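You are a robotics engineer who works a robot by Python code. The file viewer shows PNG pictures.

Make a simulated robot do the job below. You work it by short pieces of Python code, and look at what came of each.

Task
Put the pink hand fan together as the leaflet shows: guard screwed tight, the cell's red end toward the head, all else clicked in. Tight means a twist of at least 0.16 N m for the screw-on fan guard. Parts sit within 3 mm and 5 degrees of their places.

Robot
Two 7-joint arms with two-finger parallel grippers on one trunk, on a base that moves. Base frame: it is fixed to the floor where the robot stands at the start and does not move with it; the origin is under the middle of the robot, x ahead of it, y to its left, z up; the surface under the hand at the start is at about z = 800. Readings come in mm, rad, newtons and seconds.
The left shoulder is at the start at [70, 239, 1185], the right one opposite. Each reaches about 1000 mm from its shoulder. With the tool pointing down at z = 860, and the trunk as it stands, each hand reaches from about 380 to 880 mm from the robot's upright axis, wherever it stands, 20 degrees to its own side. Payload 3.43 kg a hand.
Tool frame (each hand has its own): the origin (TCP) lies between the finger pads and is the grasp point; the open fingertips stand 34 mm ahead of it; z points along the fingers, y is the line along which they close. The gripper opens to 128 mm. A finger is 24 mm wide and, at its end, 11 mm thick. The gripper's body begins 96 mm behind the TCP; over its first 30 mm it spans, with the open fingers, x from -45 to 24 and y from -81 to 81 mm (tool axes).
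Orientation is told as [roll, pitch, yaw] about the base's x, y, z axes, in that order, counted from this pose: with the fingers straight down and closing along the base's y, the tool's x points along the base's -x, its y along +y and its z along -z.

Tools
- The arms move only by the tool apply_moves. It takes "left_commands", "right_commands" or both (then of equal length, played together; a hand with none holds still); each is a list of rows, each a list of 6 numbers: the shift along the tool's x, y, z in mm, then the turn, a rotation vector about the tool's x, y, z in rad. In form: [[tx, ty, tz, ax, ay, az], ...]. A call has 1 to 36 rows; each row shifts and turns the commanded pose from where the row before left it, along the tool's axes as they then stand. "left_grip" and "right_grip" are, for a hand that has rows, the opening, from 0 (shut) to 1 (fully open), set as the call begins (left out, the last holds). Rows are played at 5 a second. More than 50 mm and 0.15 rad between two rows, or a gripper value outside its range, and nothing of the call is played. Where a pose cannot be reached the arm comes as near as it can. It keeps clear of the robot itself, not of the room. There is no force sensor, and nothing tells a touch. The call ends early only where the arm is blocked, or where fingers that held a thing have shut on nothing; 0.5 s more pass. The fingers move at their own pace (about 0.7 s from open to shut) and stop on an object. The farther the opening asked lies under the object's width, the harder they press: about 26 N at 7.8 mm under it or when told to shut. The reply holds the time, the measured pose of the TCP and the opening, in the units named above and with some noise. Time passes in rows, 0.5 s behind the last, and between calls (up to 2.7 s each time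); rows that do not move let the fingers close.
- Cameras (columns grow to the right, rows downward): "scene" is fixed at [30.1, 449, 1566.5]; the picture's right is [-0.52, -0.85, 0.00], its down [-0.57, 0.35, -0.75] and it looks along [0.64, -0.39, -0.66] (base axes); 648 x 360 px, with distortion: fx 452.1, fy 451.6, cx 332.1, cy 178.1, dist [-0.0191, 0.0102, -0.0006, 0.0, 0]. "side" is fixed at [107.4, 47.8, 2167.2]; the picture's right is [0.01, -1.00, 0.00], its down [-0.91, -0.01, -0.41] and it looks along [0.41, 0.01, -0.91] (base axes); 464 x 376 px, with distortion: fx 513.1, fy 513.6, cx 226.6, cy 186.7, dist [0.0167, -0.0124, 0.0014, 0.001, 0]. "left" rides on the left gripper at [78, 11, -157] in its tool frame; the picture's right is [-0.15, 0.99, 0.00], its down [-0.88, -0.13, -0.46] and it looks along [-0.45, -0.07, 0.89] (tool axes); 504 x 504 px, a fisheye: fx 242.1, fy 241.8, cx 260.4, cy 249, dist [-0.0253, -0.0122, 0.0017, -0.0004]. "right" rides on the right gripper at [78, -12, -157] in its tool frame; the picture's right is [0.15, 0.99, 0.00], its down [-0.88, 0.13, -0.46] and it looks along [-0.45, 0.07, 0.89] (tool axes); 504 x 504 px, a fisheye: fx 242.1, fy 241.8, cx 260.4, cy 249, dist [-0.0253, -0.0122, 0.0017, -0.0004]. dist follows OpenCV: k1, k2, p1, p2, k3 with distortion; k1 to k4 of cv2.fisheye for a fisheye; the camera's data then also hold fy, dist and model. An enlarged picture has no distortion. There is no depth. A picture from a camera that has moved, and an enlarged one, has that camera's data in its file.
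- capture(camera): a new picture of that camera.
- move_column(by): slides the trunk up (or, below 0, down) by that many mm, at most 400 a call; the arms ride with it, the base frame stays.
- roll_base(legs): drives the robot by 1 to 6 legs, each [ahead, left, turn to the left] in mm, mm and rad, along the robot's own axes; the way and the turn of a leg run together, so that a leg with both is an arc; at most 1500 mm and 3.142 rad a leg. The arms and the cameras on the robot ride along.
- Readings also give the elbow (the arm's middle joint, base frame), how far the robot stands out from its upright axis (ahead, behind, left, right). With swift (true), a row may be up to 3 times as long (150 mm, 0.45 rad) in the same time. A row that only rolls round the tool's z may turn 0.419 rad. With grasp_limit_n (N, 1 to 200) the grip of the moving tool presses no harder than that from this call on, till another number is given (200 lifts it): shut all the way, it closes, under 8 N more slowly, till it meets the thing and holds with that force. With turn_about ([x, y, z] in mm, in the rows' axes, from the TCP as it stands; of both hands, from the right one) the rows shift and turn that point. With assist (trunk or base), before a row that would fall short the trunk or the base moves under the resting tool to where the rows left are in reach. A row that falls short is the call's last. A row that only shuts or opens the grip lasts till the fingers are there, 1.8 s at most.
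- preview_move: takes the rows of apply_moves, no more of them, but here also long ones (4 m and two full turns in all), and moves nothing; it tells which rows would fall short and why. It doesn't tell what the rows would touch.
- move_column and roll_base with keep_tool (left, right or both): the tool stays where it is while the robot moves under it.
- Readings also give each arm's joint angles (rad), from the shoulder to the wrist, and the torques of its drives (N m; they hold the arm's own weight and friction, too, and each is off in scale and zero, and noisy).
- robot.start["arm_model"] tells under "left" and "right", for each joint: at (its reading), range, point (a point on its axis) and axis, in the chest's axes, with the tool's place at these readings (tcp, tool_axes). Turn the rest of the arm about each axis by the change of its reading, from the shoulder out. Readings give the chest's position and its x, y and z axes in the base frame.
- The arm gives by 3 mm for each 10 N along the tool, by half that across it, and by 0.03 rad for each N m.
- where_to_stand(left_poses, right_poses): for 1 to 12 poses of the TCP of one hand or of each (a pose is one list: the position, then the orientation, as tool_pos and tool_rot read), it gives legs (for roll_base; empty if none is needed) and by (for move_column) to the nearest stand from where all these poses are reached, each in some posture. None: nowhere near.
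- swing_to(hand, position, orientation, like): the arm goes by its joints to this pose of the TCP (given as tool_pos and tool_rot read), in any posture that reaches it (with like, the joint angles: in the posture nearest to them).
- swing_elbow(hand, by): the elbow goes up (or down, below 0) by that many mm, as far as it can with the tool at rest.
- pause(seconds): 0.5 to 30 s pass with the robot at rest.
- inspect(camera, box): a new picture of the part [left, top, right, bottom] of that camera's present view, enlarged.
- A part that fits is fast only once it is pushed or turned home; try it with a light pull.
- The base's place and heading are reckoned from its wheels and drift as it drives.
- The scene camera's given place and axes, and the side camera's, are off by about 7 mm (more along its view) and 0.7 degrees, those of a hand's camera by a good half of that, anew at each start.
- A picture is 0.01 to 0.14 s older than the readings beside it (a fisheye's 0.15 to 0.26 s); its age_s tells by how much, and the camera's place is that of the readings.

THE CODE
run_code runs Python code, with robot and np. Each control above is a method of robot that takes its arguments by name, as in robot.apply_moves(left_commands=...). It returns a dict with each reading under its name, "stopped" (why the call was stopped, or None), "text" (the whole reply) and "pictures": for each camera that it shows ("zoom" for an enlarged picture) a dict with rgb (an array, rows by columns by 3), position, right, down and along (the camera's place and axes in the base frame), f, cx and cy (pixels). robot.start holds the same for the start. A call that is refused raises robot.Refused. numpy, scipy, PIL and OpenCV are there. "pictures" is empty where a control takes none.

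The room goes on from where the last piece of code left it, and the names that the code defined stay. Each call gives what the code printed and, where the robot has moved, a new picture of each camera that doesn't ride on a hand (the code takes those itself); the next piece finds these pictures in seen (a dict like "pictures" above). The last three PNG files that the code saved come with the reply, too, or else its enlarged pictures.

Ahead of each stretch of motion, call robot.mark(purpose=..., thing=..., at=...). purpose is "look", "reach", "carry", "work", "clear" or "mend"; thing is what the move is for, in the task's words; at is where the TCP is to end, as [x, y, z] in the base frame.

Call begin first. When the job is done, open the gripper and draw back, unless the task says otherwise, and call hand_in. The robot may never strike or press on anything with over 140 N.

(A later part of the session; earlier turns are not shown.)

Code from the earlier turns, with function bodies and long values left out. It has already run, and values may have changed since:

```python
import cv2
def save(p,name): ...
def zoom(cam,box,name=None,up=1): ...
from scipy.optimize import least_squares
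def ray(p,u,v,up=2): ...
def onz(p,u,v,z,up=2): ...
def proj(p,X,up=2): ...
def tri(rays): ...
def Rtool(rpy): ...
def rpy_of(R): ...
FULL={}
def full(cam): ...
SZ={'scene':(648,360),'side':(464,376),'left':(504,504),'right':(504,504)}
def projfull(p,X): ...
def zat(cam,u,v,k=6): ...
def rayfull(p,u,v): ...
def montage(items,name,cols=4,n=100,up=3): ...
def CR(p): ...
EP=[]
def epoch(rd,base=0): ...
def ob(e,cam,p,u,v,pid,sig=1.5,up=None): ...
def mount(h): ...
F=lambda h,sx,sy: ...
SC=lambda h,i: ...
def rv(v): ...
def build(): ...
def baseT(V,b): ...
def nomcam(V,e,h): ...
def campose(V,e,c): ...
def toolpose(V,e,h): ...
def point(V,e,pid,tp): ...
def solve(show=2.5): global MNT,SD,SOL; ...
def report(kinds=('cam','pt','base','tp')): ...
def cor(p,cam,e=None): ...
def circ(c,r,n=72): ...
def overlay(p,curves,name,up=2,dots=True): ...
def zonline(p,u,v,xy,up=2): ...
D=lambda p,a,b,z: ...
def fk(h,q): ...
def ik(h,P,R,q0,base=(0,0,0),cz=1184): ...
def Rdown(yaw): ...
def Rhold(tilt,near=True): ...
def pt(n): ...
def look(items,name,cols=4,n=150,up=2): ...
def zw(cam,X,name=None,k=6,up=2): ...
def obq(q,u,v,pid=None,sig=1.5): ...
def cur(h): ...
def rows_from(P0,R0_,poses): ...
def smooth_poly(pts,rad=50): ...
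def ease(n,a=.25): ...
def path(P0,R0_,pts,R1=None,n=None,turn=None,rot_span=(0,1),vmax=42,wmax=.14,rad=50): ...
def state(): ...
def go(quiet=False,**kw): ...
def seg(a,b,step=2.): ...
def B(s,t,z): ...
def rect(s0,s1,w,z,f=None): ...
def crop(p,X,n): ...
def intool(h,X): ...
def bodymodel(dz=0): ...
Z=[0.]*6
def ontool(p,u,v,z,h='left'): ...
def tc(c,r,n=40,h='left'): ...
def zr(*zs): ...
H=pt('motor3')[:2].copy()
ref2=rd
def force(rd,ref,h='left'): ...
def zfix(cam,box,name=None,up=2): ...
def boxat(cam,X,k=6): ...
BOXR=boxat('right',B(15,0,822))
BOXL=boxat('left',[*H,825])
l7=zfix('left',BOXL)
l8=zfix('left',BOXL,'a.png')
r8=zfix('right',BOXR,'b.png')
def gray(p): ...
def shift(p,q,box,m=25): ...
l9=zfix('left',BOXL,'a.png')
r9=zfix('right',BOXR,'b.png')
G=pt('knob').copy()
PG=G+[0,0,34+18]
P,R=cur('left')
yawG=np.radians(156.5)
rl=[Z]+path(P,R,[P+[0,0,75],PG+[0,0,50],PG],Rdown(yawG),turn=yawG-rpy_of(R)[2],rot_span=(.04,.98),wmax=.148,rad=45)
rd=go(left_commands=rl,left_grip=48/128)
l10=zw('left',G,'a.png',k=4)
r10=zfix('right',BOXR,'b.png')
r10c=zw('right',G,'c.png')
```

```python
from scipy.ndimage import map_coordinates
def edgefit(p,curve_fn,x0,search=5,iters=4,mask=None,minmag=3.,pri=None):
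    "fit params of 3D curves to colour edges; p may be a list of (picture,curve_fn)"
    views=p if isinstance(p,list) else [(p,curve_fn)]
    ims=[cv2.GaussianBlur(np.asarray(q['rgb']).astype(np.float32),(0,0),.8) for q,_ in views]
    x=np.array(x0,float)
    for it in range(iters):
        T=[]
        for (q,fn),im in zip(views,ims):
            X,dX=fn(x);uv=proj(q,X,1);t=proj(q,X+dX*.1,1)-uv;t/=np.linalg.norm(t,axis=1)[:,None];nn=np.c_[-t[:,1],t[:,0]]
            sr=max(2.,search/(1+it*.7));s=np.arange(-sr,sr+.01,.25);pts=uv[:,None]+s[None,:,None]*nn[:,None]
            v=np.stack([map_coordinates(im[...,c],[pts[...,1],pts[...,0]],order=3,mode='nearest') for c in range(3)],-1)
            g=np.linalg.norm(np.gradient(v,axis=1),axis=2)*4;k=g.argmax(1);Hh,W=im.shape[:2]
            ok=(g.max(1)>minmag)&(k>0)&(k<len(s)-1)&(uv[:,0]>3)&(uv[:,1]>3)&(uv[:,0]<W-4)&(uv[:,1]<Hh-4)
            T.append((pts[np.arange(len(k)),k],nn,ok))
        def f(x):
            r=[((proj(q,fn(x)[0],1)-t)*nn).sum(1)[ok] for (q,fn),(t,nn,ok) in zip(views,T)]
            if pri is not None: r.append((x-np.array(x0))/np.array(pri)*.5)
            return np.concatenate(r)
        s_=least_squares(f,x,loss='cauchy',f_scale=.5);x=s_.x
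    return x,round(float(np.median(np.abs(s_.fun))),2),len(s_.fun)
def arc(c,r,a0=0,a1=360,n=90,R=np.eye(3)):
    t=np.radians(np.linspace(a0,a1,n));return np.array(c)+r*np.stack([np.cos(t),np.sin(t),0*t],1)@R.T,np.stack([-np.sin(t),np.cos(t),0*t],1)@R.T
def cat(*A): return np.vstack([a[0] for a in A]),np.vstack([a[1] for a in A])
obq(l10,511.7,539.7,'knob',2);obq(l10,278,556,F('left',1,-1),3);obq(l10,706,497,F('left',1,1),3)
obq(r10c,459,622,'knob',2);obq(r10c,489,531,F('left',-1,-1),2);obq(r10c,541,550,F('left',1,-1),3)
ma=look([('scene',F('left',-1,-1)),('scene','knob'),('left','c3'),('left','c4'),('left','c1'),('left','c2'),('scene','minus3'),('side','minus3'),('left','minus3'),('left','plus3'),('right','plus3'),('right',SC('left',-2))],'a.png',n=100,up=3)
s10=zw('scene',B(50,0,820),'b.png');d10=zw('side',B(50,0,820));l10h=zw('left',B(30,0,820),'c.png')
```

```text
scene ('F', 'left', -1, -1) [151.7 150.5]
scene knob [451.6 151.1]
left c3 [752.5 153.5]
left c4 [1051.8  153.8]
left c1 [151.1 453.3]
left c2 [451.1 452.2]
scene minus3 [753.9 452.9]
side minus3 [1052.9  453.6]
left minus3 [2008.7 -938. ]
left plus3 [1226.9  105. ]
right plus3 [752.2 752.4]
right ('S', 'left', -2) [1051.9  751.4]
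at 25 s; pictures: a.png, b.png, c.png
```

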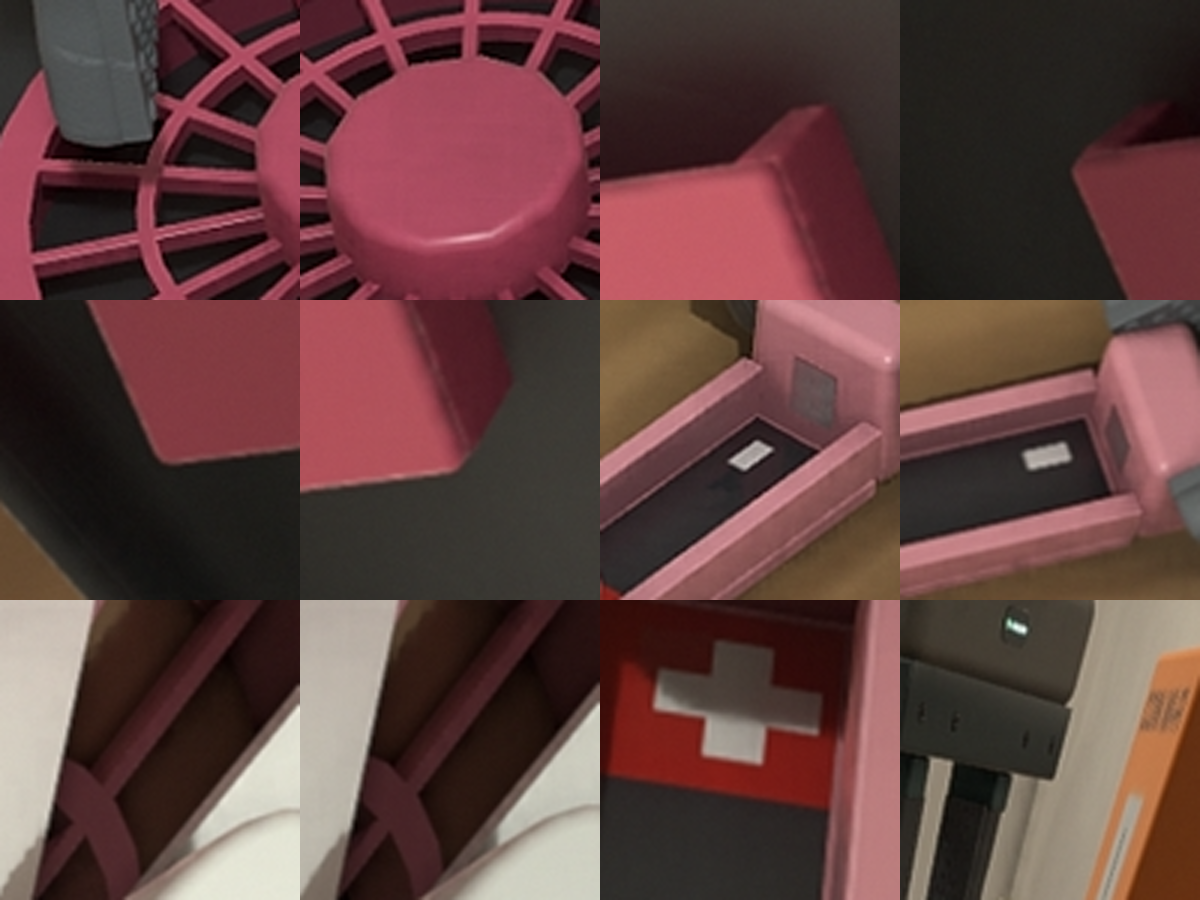

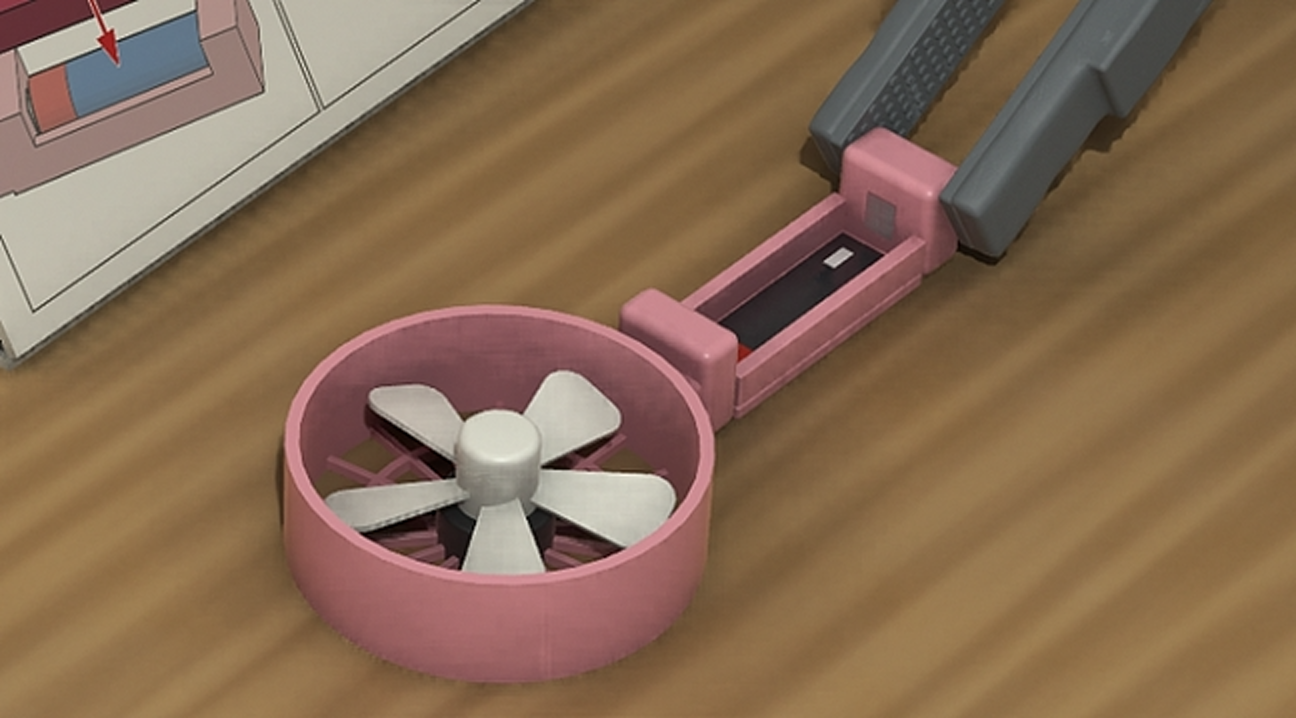

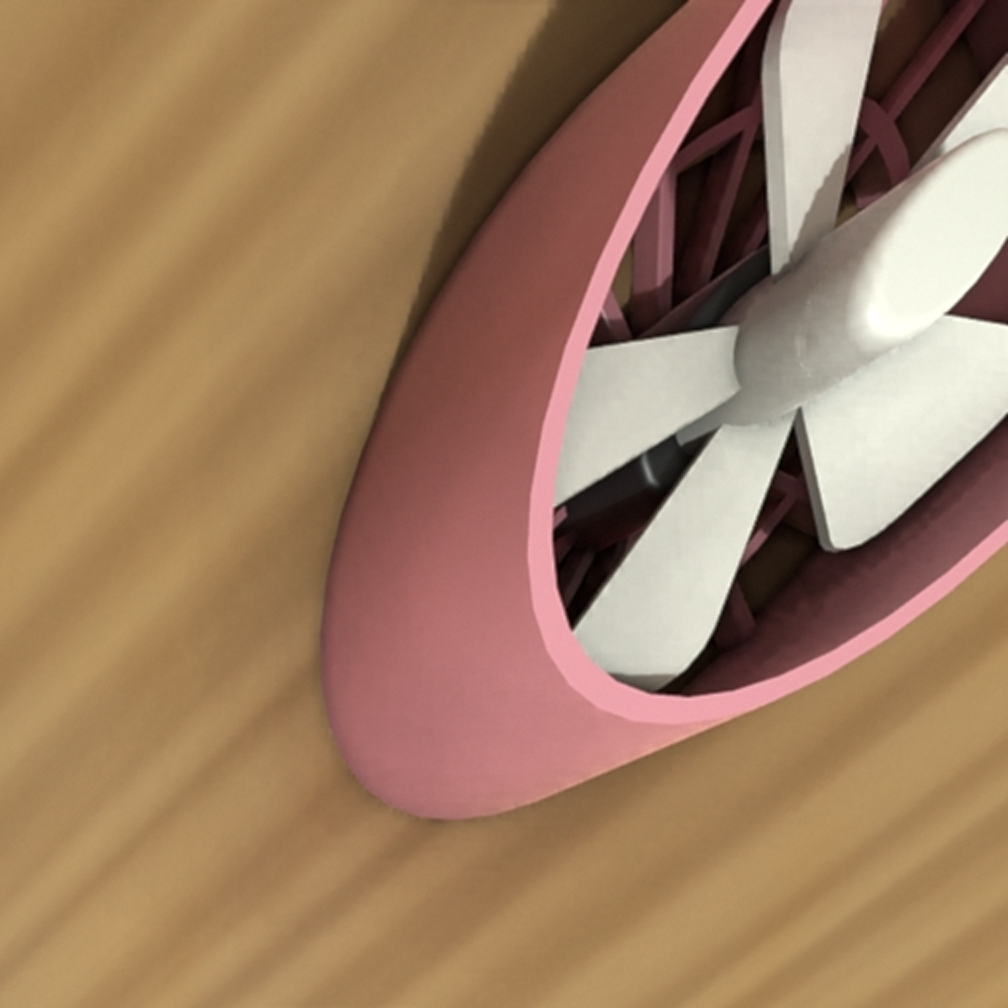

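```python
obq(ma[0],154,140,sig=2);obq(ma[1],455,150,sig=2.5);obq(ma[2],778,158,sig=6);obq(ma[3],1068,166,sig=6);obq(ma[4],163,467,sig=5);obq(ma[5],465,470,sig=6)
obq(ma[6],751,457,'minus4',2);obq(ma[7],1047,457,'minus4',2);obq(ma[11],1052,746,sig=2)
def obcirc(p,c0,radii,pid,search=6,sig=1.,arcs=None):
    q=cor(p,p['cam'],p['e'])
    fn=lambda x:cat(*[arc([x[0],x[1],c0[2]],r+x[2],*(arcs[i] if arcs else (0,360))) for i,r in enumerate(radii)])
    best=None
    for dx,dy in [(0,0),(1.5,0),(-1.5,0),(0,1.5),(0,-1.5),(0,3),(0,-3),(0,4.5),(0,-4.5),(3,0),(-3,0)]:
        r=edgefit(q,fn,[c0[0]+dx,c0[1]+dy,0],search=search,pri=[50,50,.1])
        sc=(r[1]+.1)/r[2]**2
        if best is None or sc<best[0]: best=(sc,r)
    x,med,n=best[1];uv=proj(q,[x[0],x[1],c0[2]]);print(p['cam'],pid,x,med,n)
    if pid: obq(p,*uv,pid,sig)
    return x
solve()
for p in (s10,d10,r10): obcirc(p,[*H,827.3],(46,43),'rim4',search=4)
obq(s10,498,437,'hub4',2);obq(r10,507,450,'hub4',2.5)
G=pt('knob');s10g=zw('scene',G)
obcirc(l10,[G[0],G[1],817.3],(50.3,43.6),'ring',search=6);obcirc(s10g,[G[0],G[1],817.3],(50.3,43.6),'ring',search=4);obcirc(r10c,[G[0],G[1],817.3],(50.3,43.6),'ring',search=3)
solve();state();print(pt('rim4'),pt('hub4'),pt('ring'),pt('knob'))
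print(intool('left',pt('knob')),intool('left',pt('ring')))
l10c=cor(l10,'left');kz=intool('left',pt('knob'))[2]
V_=np.array([ontool(l10c,*u,kz+1) for u in [(518,424),(636,546),(505,656),(388,533)]]);c=V_.mean(0);print(c,np.degrees(np.arctan2(*(V_-c)[:,1::-1].T)),np.linalg.norm(V_-c,axis=1))
```

```text
rms 0.4603448124158726
scene rim4 [739.64 -57.17  -0.06] 0.01 183
side rim4 [739.5  -56.92  -0.14] 0.25 180
right rim4 [738.36 -54.94   0.01] 0.25 182
left ring [676.93 267.38   0.02] 0.24 118
scene ring [678.7  267.28   0.07] 0.5 122
right ring [675.89 273.71   0.24] 0.21 168
rms 0.4640772958111398
  big 11 scene ('F', 'left', -1, -1) [-2.76  0.67]
left P [675.72 268.9  880.82] rpy [-0.0041, -0.0043, 2.7351] grip 47.3 
   q [1.159, 1.058, -1.197, 1.885, -1.761, 1.644, 0.377] tau [19.52, 5.94, 8.6, 2.2, 0.11, 0.13, 0.37]
right P [ 782.92 -221.16  832.27] rpy [0.0003, 1.0477, -1.3008] grip 25.9 
   q [1.1, 0.559, -1.3, 1.103, -0.859, 1.269, -1.597] tau [31.96, 0.93, 12.14, 5.48, 1.27, -0.4, -0.05]
t 25.0 stopped None chest [126.1, -118.2, 1185.6]
[739.04 -56.76 828.07] [738.78 -56.28 829.23] [677.47 267.39 818.72] [677.6  267.16 827.59]
[ 2.64  1.08 53.22] [ 2.47  0.95 62.09]
[ 2.12  1.06 54.22] [  10.86  100.3  -168.83  -77.63] [15.27 15.7  15.83 15.62]
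at 25 s; pictures: 197_zoom.png
```

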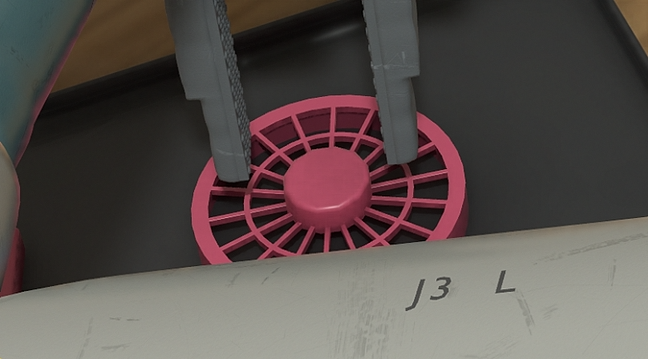

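```python
P,R=cur('left');G=pt('knob').copy();G[:2]=(G[:2]+pt('ring')[:2])/2
yawG=rpy_of(R)[2]+np.radians(3.8)
PG=G+[0,0,34.2-7.3]
robot.mark(purpose='reach',thing='fan guard',at=PG.round().tolist())
rd=go(left_commands=path(P,R,[PG+[0,0,12],PG],Rdown(yawG),n=5),quiet=True)
BOXG=boxat('left',G-[0,0,9],3.3)
l11=zfix('left',BOXG)
rd=go(left_commands=[Z],left_grip=0,grasp_limit_n=25)
l12=zfix('left',BOXG,'a.png');r12c=zw('right',G,'b.png')
print(shift(l11,l12,(400,150,620,400)))
```

```text
["left joints allow a turn about the tool's z of: [3.316, -2.618]"]
["left joints allow a turn about the tool's z of: [3.316, -2.618]"]
left P [676.87 266.04 854.06] rpy [0.0037, -0.0001, 2.8017] grip 29.7 
   q [1.115, 1.047, -1.204, 1.866, -1.794, 1.599, 0.435] tau [20.12, 6.43, 8.66, 2.1, 0.18, 0.04, 0.35]
right P [ 782.39 -220.7   832.83] rpy [-0.0004, 1.049, -1.3009] grip 25.9 
   q [1.1, 0.559, -1.3, 1.103, -0.859, 1.269, -1.597] tau [31.8, 0.94, 11.82, 4.67, 1.31, -0.49, -0.02]
t 27.2 stopped None chest [126.1, -118.3, 1185.6]
[11.88  1.98  0.81]
at 27 s; pictures: scene, side, a.png, b.png
```

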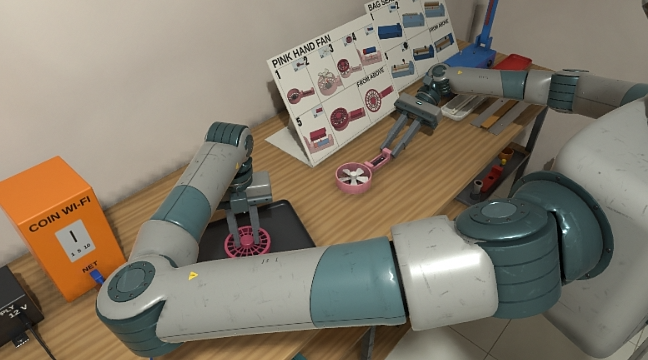

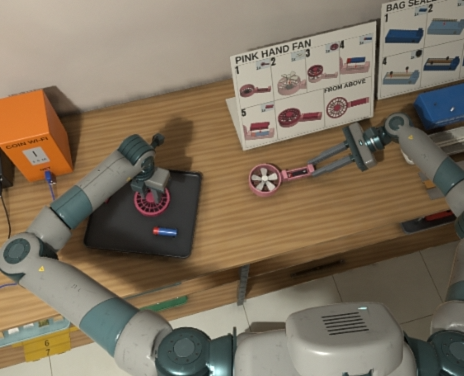

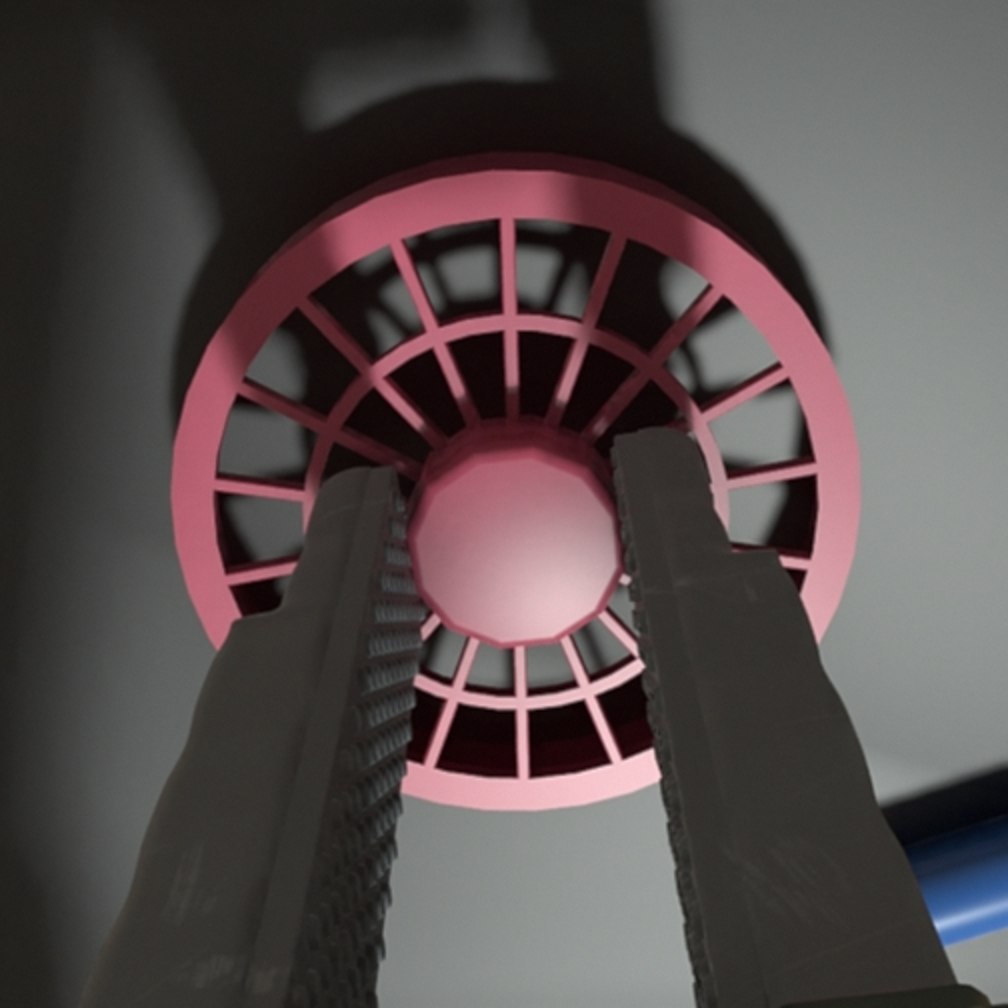

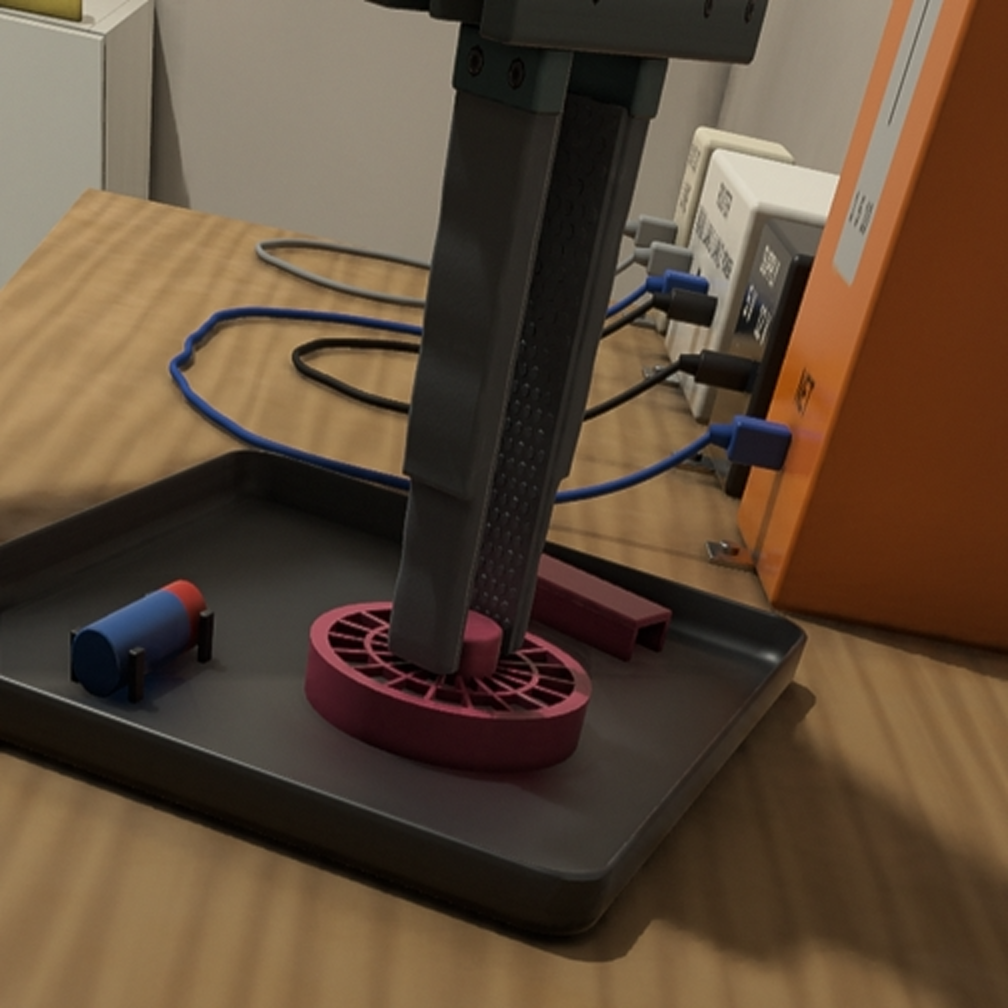

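```python
H=pt('rim4')[:2].copy()
P,R=cur('left');PT=np.array([*H,889.]);yawS=4.72
rl=path(P,R,[P+[0,0,75],PT+[0,0,40],PT],Rdown(yawS),turn=yawS-rpy_of(R)[2],rot_span=(.03,.98),wmax=.148,vmax=38,rad=45)
print(len(rl),robot.preview_move(left_commands=rl)['text'])
robot.mark(purpose='carry',thing='fan guard',at=PT.round().tolist())
rd=go(left_commands=rl)
print('want',PT)
l13=zfix('left',BOXG,'a.png');BOXR2=boxat('right',B(10,0,832),5);r13=zfix('right',BOXR2,'b.png');d13=zw('side',[*H,835],'c.png')
print(shift(l12,l13,(400,420,620,660)))
```

```text
18 every row is in reach
["left joints allow a turn about the tool's z of: [5.76, -0.349]"]
left P [738.53 -58.69 890.31] rpy [-0.0004, 0.0012, -1.567] grip 29.7 
   q [1.314, 0.365, -1.342, 1.632, -1.81, 1.714, 2.796] tau [28.34, 0.33, 8.89, 2.03, 0.16, 0.03, 0.3]
right P [ 784.04 -221.81  832.46] rpy [0.0012, 1.0472, -1.3003] grip 25.9 
   q [1.101, 0.56, -1.3, 1.11, -0.859, 1.267, -1.593] tau [32.01, 0.61, 11.7, 5.04, 1.29, -0.51, 0.04]
t 31.7 stopped None chest [127.0, -120.8, 1183.5]
want [739.04 -56.76 889.  ]
[ -9.16 -50.    -0.01]
at 32 s; pictures: scene, side, a.png, b.png, c.png
```

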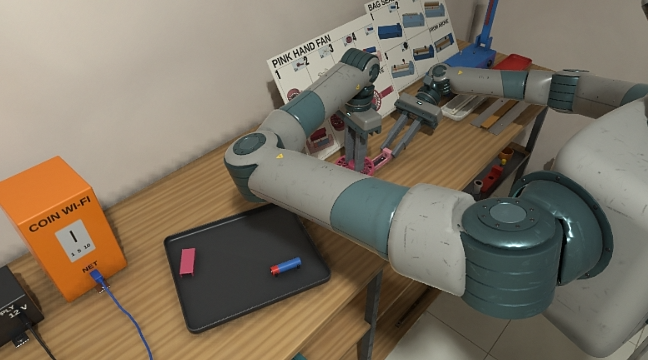

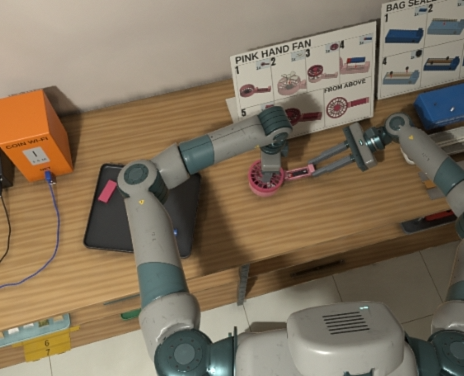

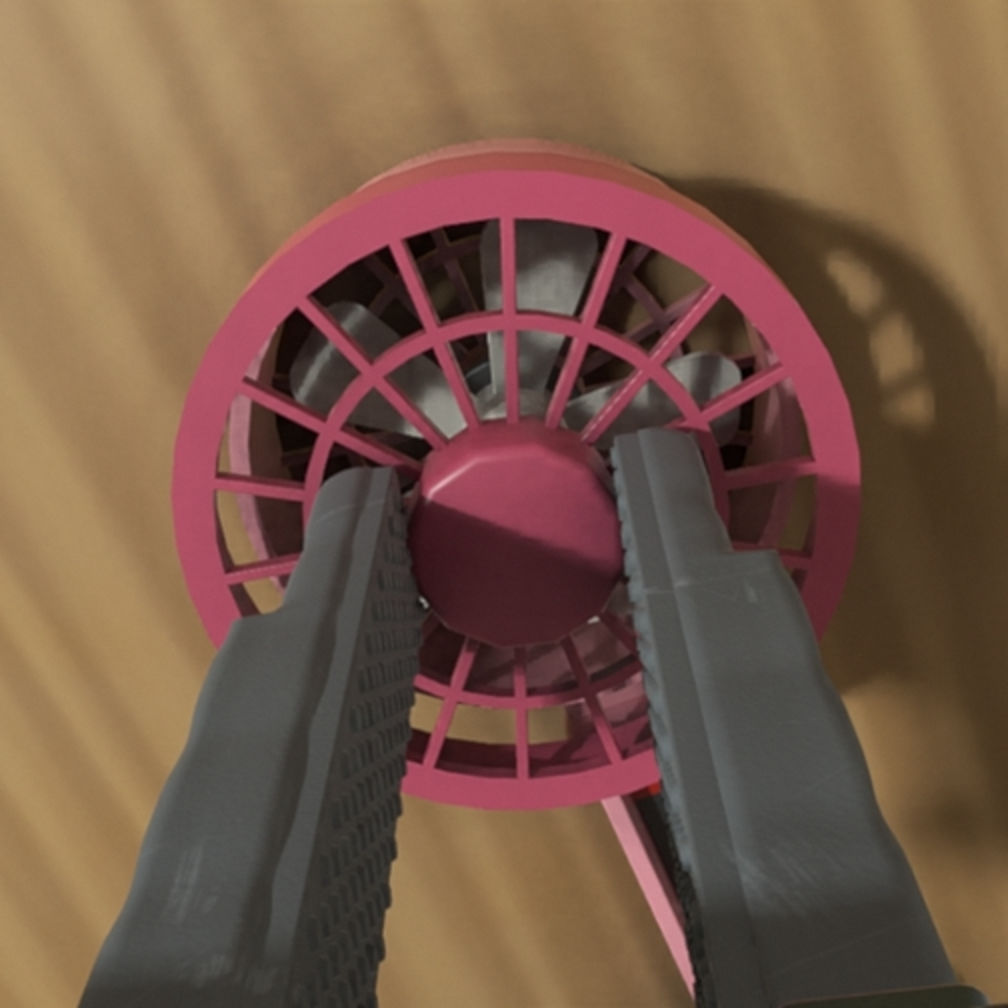

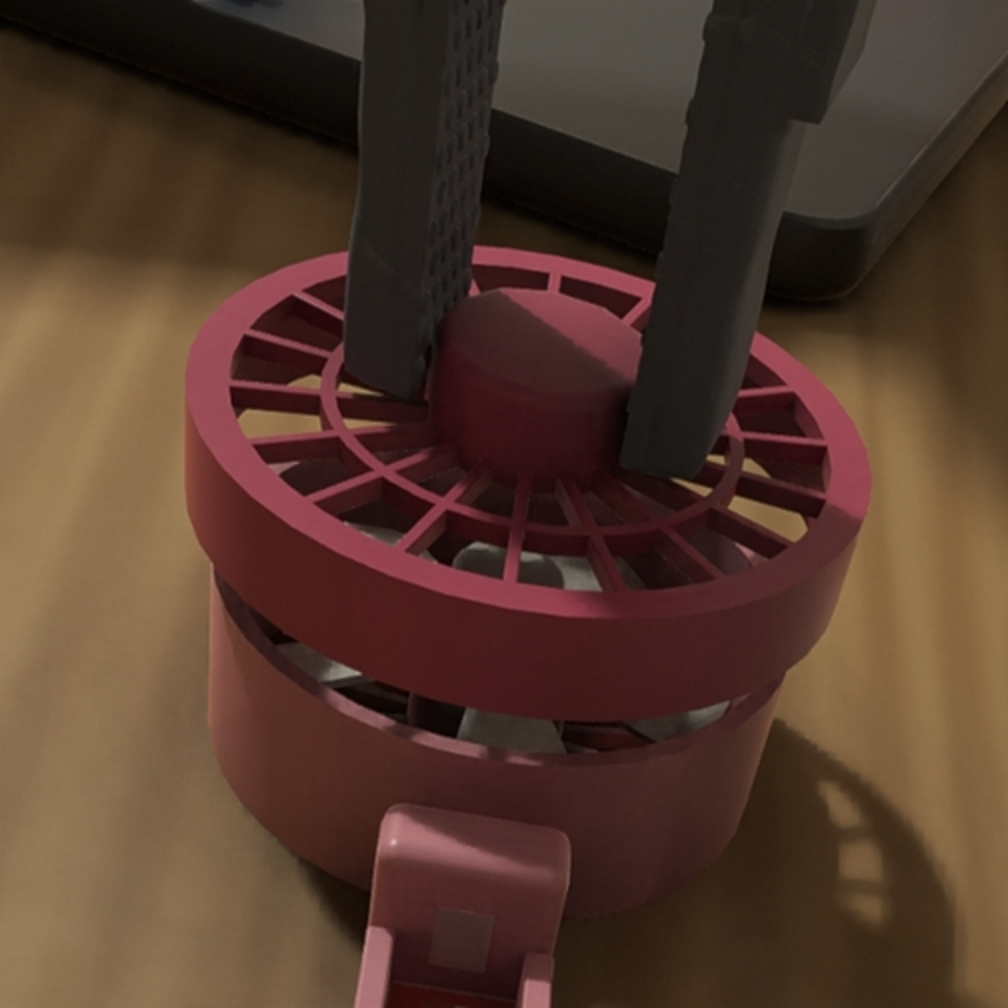

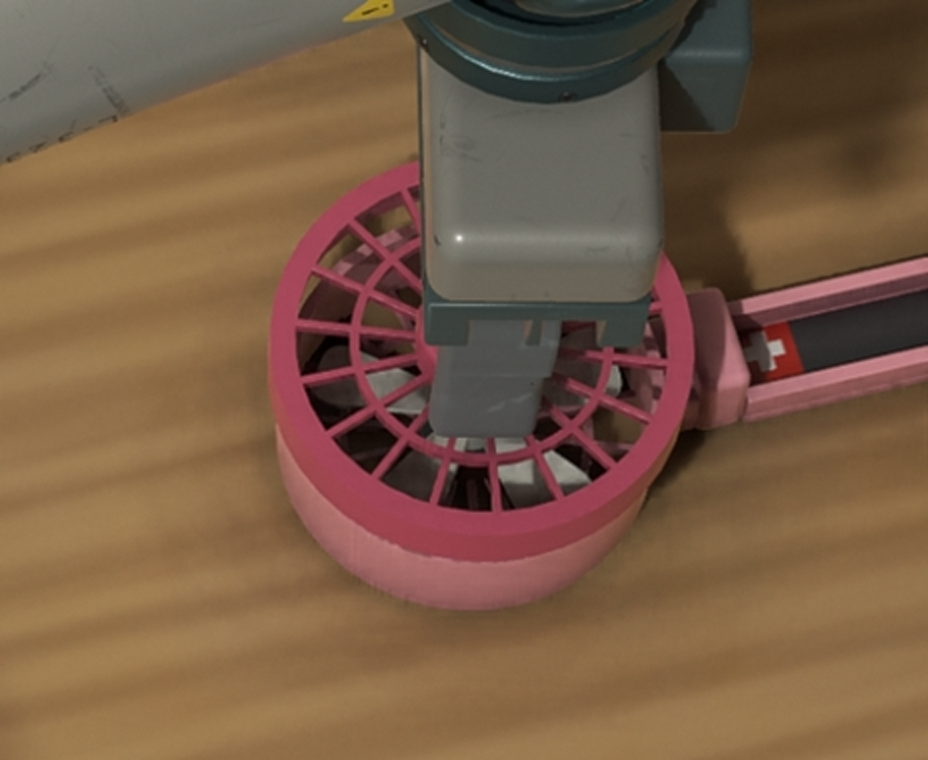

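```python
P,R=cur('left');l13c=cor(l13,'left');r13c=cor(r13,'right');d13c=cor(d13,'side')
# guard in the tool frame
Rg=R@np.diag([1,-1,-1.])
fn=lambda x:cat(arc(P+R@x[:3],50.3,-115,115,R=Rg@rv([x[3],x[4],0])),arc(P+R@x[:3],50.3,160,195,20,R=Rg@rv([x[3],x[4],0])),arc(P+R@x[:3],43.6,-100,100,R=Rg@rv([x[3],x[4],0])))
gx=edgefit(l13c,fn,[0,0,35.5,0,0],search=6,pri=[9,9,2,.01,.01]);print('guard in tool',np.round(gx[0],4).tolist(),gx[1:])
GC=P+R@gx[0][:3];print(GC)
def multi(q,fn,x0,search,offs=(-3,-1.5,0,1.5,3)):
    rs=[edgefit(q,fn,[x0[0]+a,x0[1]+b,*x0[2:]],search=search) for a in (-1.5,0,1.5) for b in offs]
    return min(rs,key=lambda r:(r[1]+.1)/r[2]**2)
ZT=800.6;ZR=828.
out=[]
for nm,q,a in [('left',l13c,90),('right',r13c,-75),('side',d13c,170)]:
    if nm=='left': fh=lambda x:cat(arc([*x,ZT],46,a-20,a+30,30),arc([*x,ZR],46,-15,8,20),arc([*x,ZR],46,190,215,20))
    elif nm=='right': fh=lambda x:cat(arc([*x,ZT],46,a-75,a-25,30),arc([*x,ZT],46,a+25,a+75,30),arc([*x,ZR],43,a-45,a+45,40))
    else: fh=lambda x:arc([*x,ZT],46,a-75,a+75,60)
    h=multi(q,fh,H,4)
    fg=lambda x:cat(arc([*x,GC[2]],50.3,0,360,150),arc([*x,GC[2]],43.6,a-80,a+80,50))
    g=multi(q,fg,GC[:2],4);print(nm,h,g,'head-guard',h[0]-g[0])
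    overlay(q,[fh(h[0])[0],fg(g[0])[0],circ([*g[0],GC[2]-15],50.3)],{'left':'a.png','right':'b.png','side':'c.png'}[nm])
```

```text
guard in tool [-0.702, -0.0371, 38.211, 0.0117, 0.0134] (0.3, 158)
[738.48 -59.35 852.1 ]
left (array([738.12, -59.01]), 0.25, 52) (array([738.26, -59.78]), 0.22, 135) head-guard [-0.14  0.77]
right (array([740.08, -56.88]), 0.49, 86) (array([739.53, -54.83]), 0.26, 166) head-guard [ 0.56 -2.05]
side (array([739.21, -57.94]), 0.13, 56) (array([739.79, -58.28]), 0.57, 155) head-guard [-0.58  0.34]
at 32 s; pictures: a.png, b.png, c.png
```

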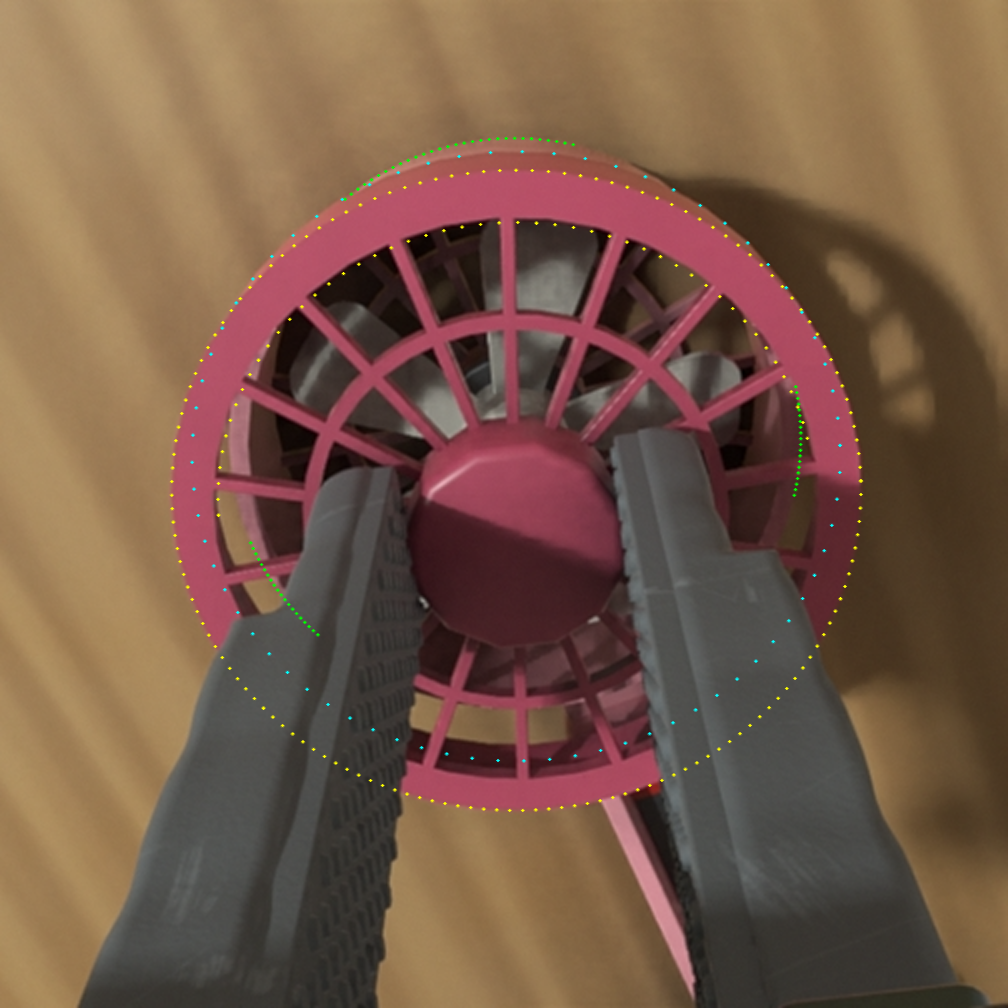

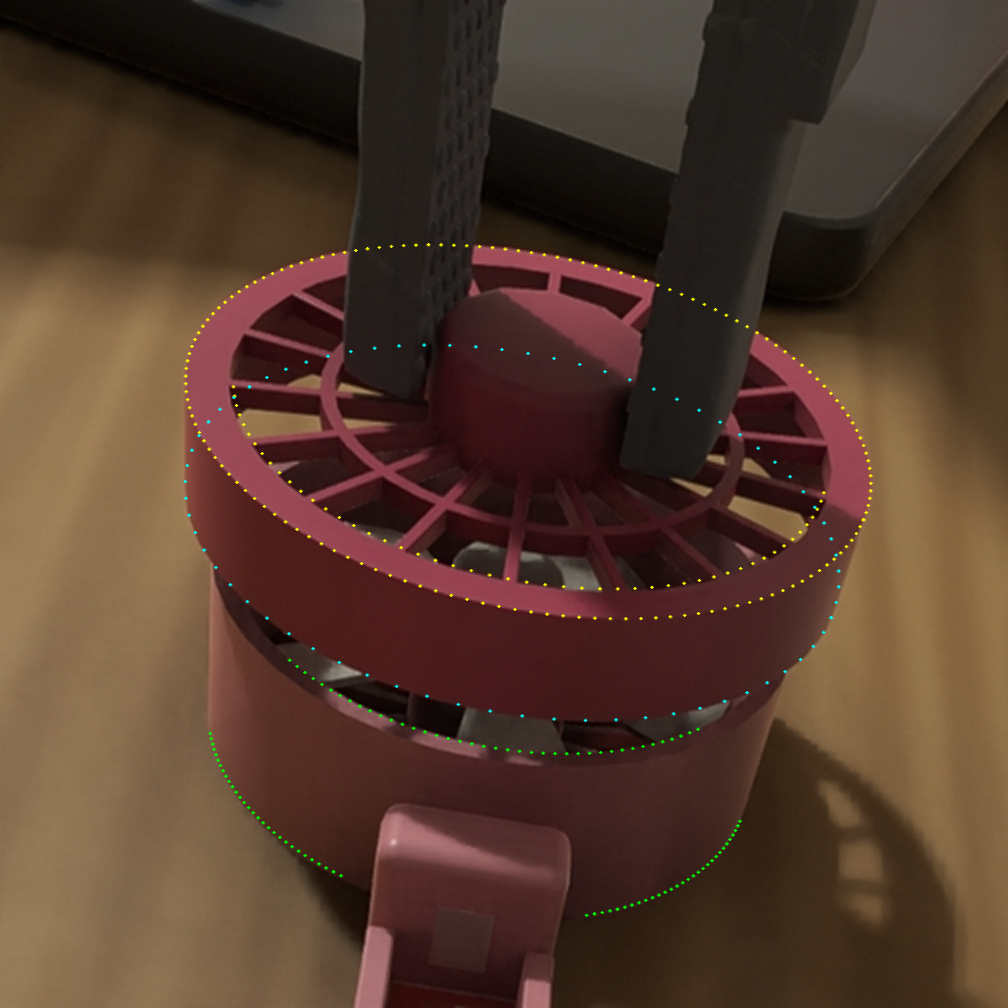

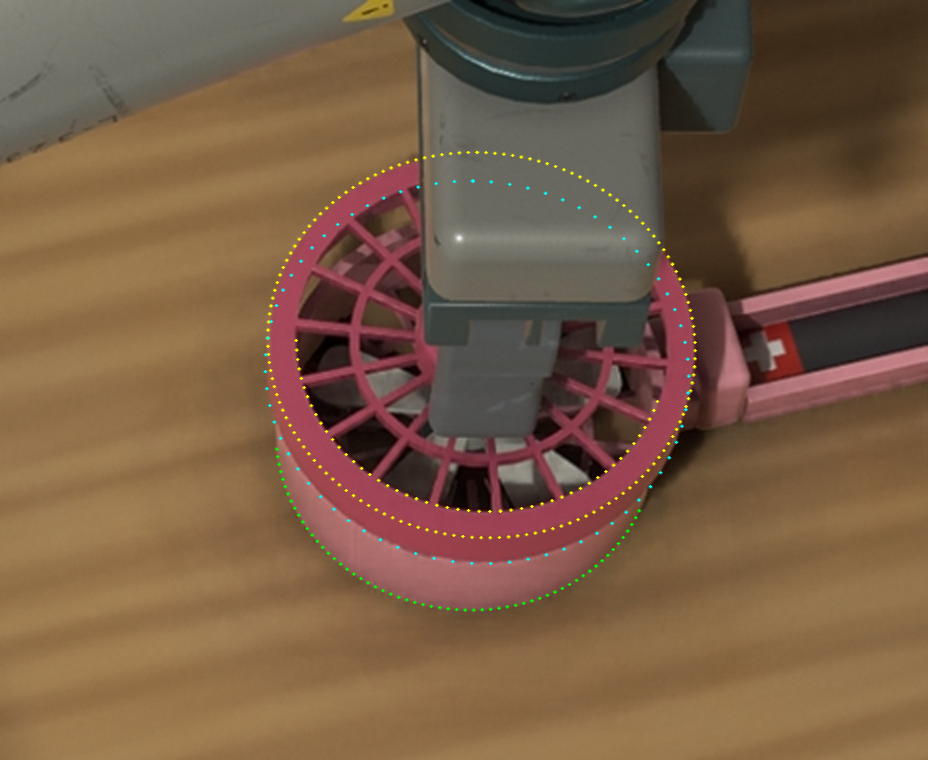

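```python
ref=rd
def guardz(p):
    q=dict(r13c);q['rgb']=p['rgb']
    hh=edgefit(q,lambda x:cat(arc([*x,ZT],46,-150,-100,30),arc([*x,ZT],46,-50,0,30)),[740.08,-56.88],search=5)
    rs=[edgefit(q,lambda x:cat(*[arc([hh[0][0]+x[1],hh[0][1],x[0]+dz],r,a,b,n,R=rv([x[2],x[3],0])) for r,dz,a,b,n in [(50.3,0,0,360,150),(43.9,0,-155,5,50),(50.3,-15,-150,-100,25),(50.3,-15,-50,0,25)]]),[z,0,0,0],search=4,pri=[20,2,.03,.03]) for z in np.arange(829,855,1.)]
    r=min(rs,key=lambda r:(r[1]+.1)/r[2]**2);print('head',hh,'guard',np.round(r[0],3).tolist(),r[1:]);return r[0][0]
guardz(r13)
robot.mark(purpose='carry',thing='fan guard',at=[739,-58,873])
rd=go(left_commands=[[.3,0,4,0,0,0]]+zr(5,3.5,2.5,2))
print(force(rd,ref))
r14=zfix('right',BOXR2,'b.png');guardz(r14)
```

```text
head (array([740.2, -57.5]), 0.22, 50) guard [853.542, -0.303, -0.005, 0.003] (0.46, 212)
["left joints allow a turn about the tool's z of: [5.76, -0.175]"]
left P [739.13 -57.17 875.22] rpy [0.0022, 0.0007, -1.5672] grip 29.7 
   q [1.295, 0.367, -1.353, 1.621, -1.829, 1.695, 2.786] tau [25.0, 0.19, 7.38, 1.12, -0.25, 0.0, 0.32]
right P [ 784.33 -222.45  831.6 ] rpy [0.0005, 1.0477, -1.3016] grip 25.9 
   q [1.101, 0.562, -1.3, 1.11, -0.86, 1.264, -1.592] tau [32.02, 1.0, 12.4, 5.18, 1.47, 0.0, -0.1]
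t 33.0 stopped None chest [126.5, -120.7, 1183.6]
[-1.44 -0.2   5.93]
head (array([740.61, -57.15]), 0.25, 52) guard [840.169, -0.421, -0.002, 0.011] (0.27, 182)
at 33 s; pictures: scene, side, b.png
```

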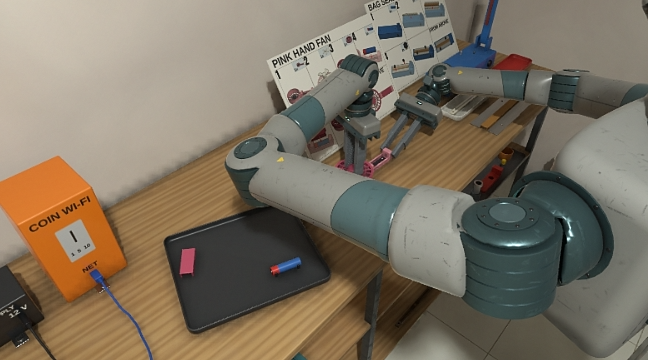

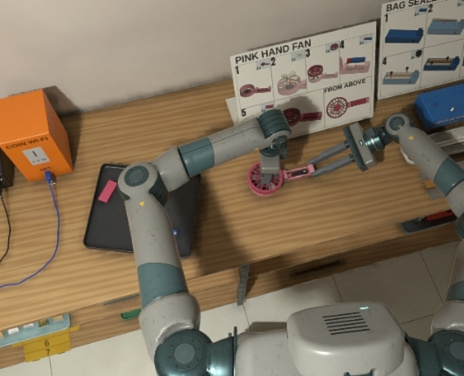

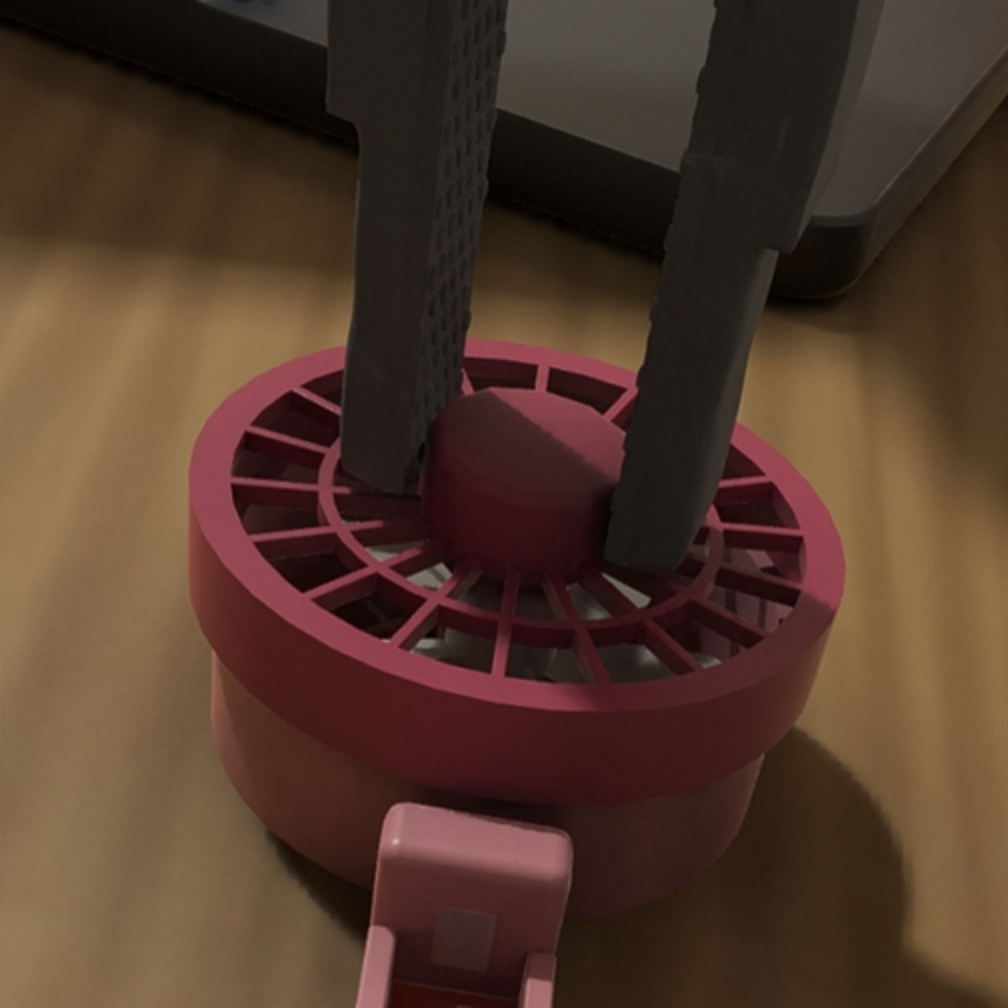

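```python
def roll(*a): return [[0,0,0,0,0,float(v)] for v in a]
l14=zfix('left',BOXG)
robot.mark(purpose='work',thing='fan guard',at=[739,-58,871])
rd=go(left_commands=roll(.15,.28,.32,.32,.3,.2))
print(force(rd,ref))
r15=zfix('right',BOXR2,'b.png');guardz(r15);l15=zfix('left',BOXG,'a.png')
```

```text
["left joints allow a turn about the tool's z of: [4.189, -1.745]"]
left P [739.68 -56.97 875.4 ] rpy [0.0048, 0.0006, -3.1281] grip 29.7 
   q [1.365, 0.379, -1.456, 1.62, -1.763, 1.611, 1.239] tau [26.18, 1.94, 6.72, 0.7, -0.02, 0.85, 0.28]
right P [ 784.28 -222.09  831.67] rpy [0.0004, 1.0474, -1.3021] grip 25.9 
   q [1.101, 0.562, -1.3, 1.114, -0.86, 1.262, -1.59] tau [32.3, 1.52, 11.55, 4.52, 1.19, -0.22, -0.06]
t 34.7 stopped None chest [126.6, -120.9, 1183.5]
[ 0.25 -3.07  4.04]
head (array([740.6 , -57.12]), 0.23, 51) guard [839.257, -0.359, -0.006, 0.006] (0.26, 184)
at 35 s; pictures: scene, side, b.png, a.png
```

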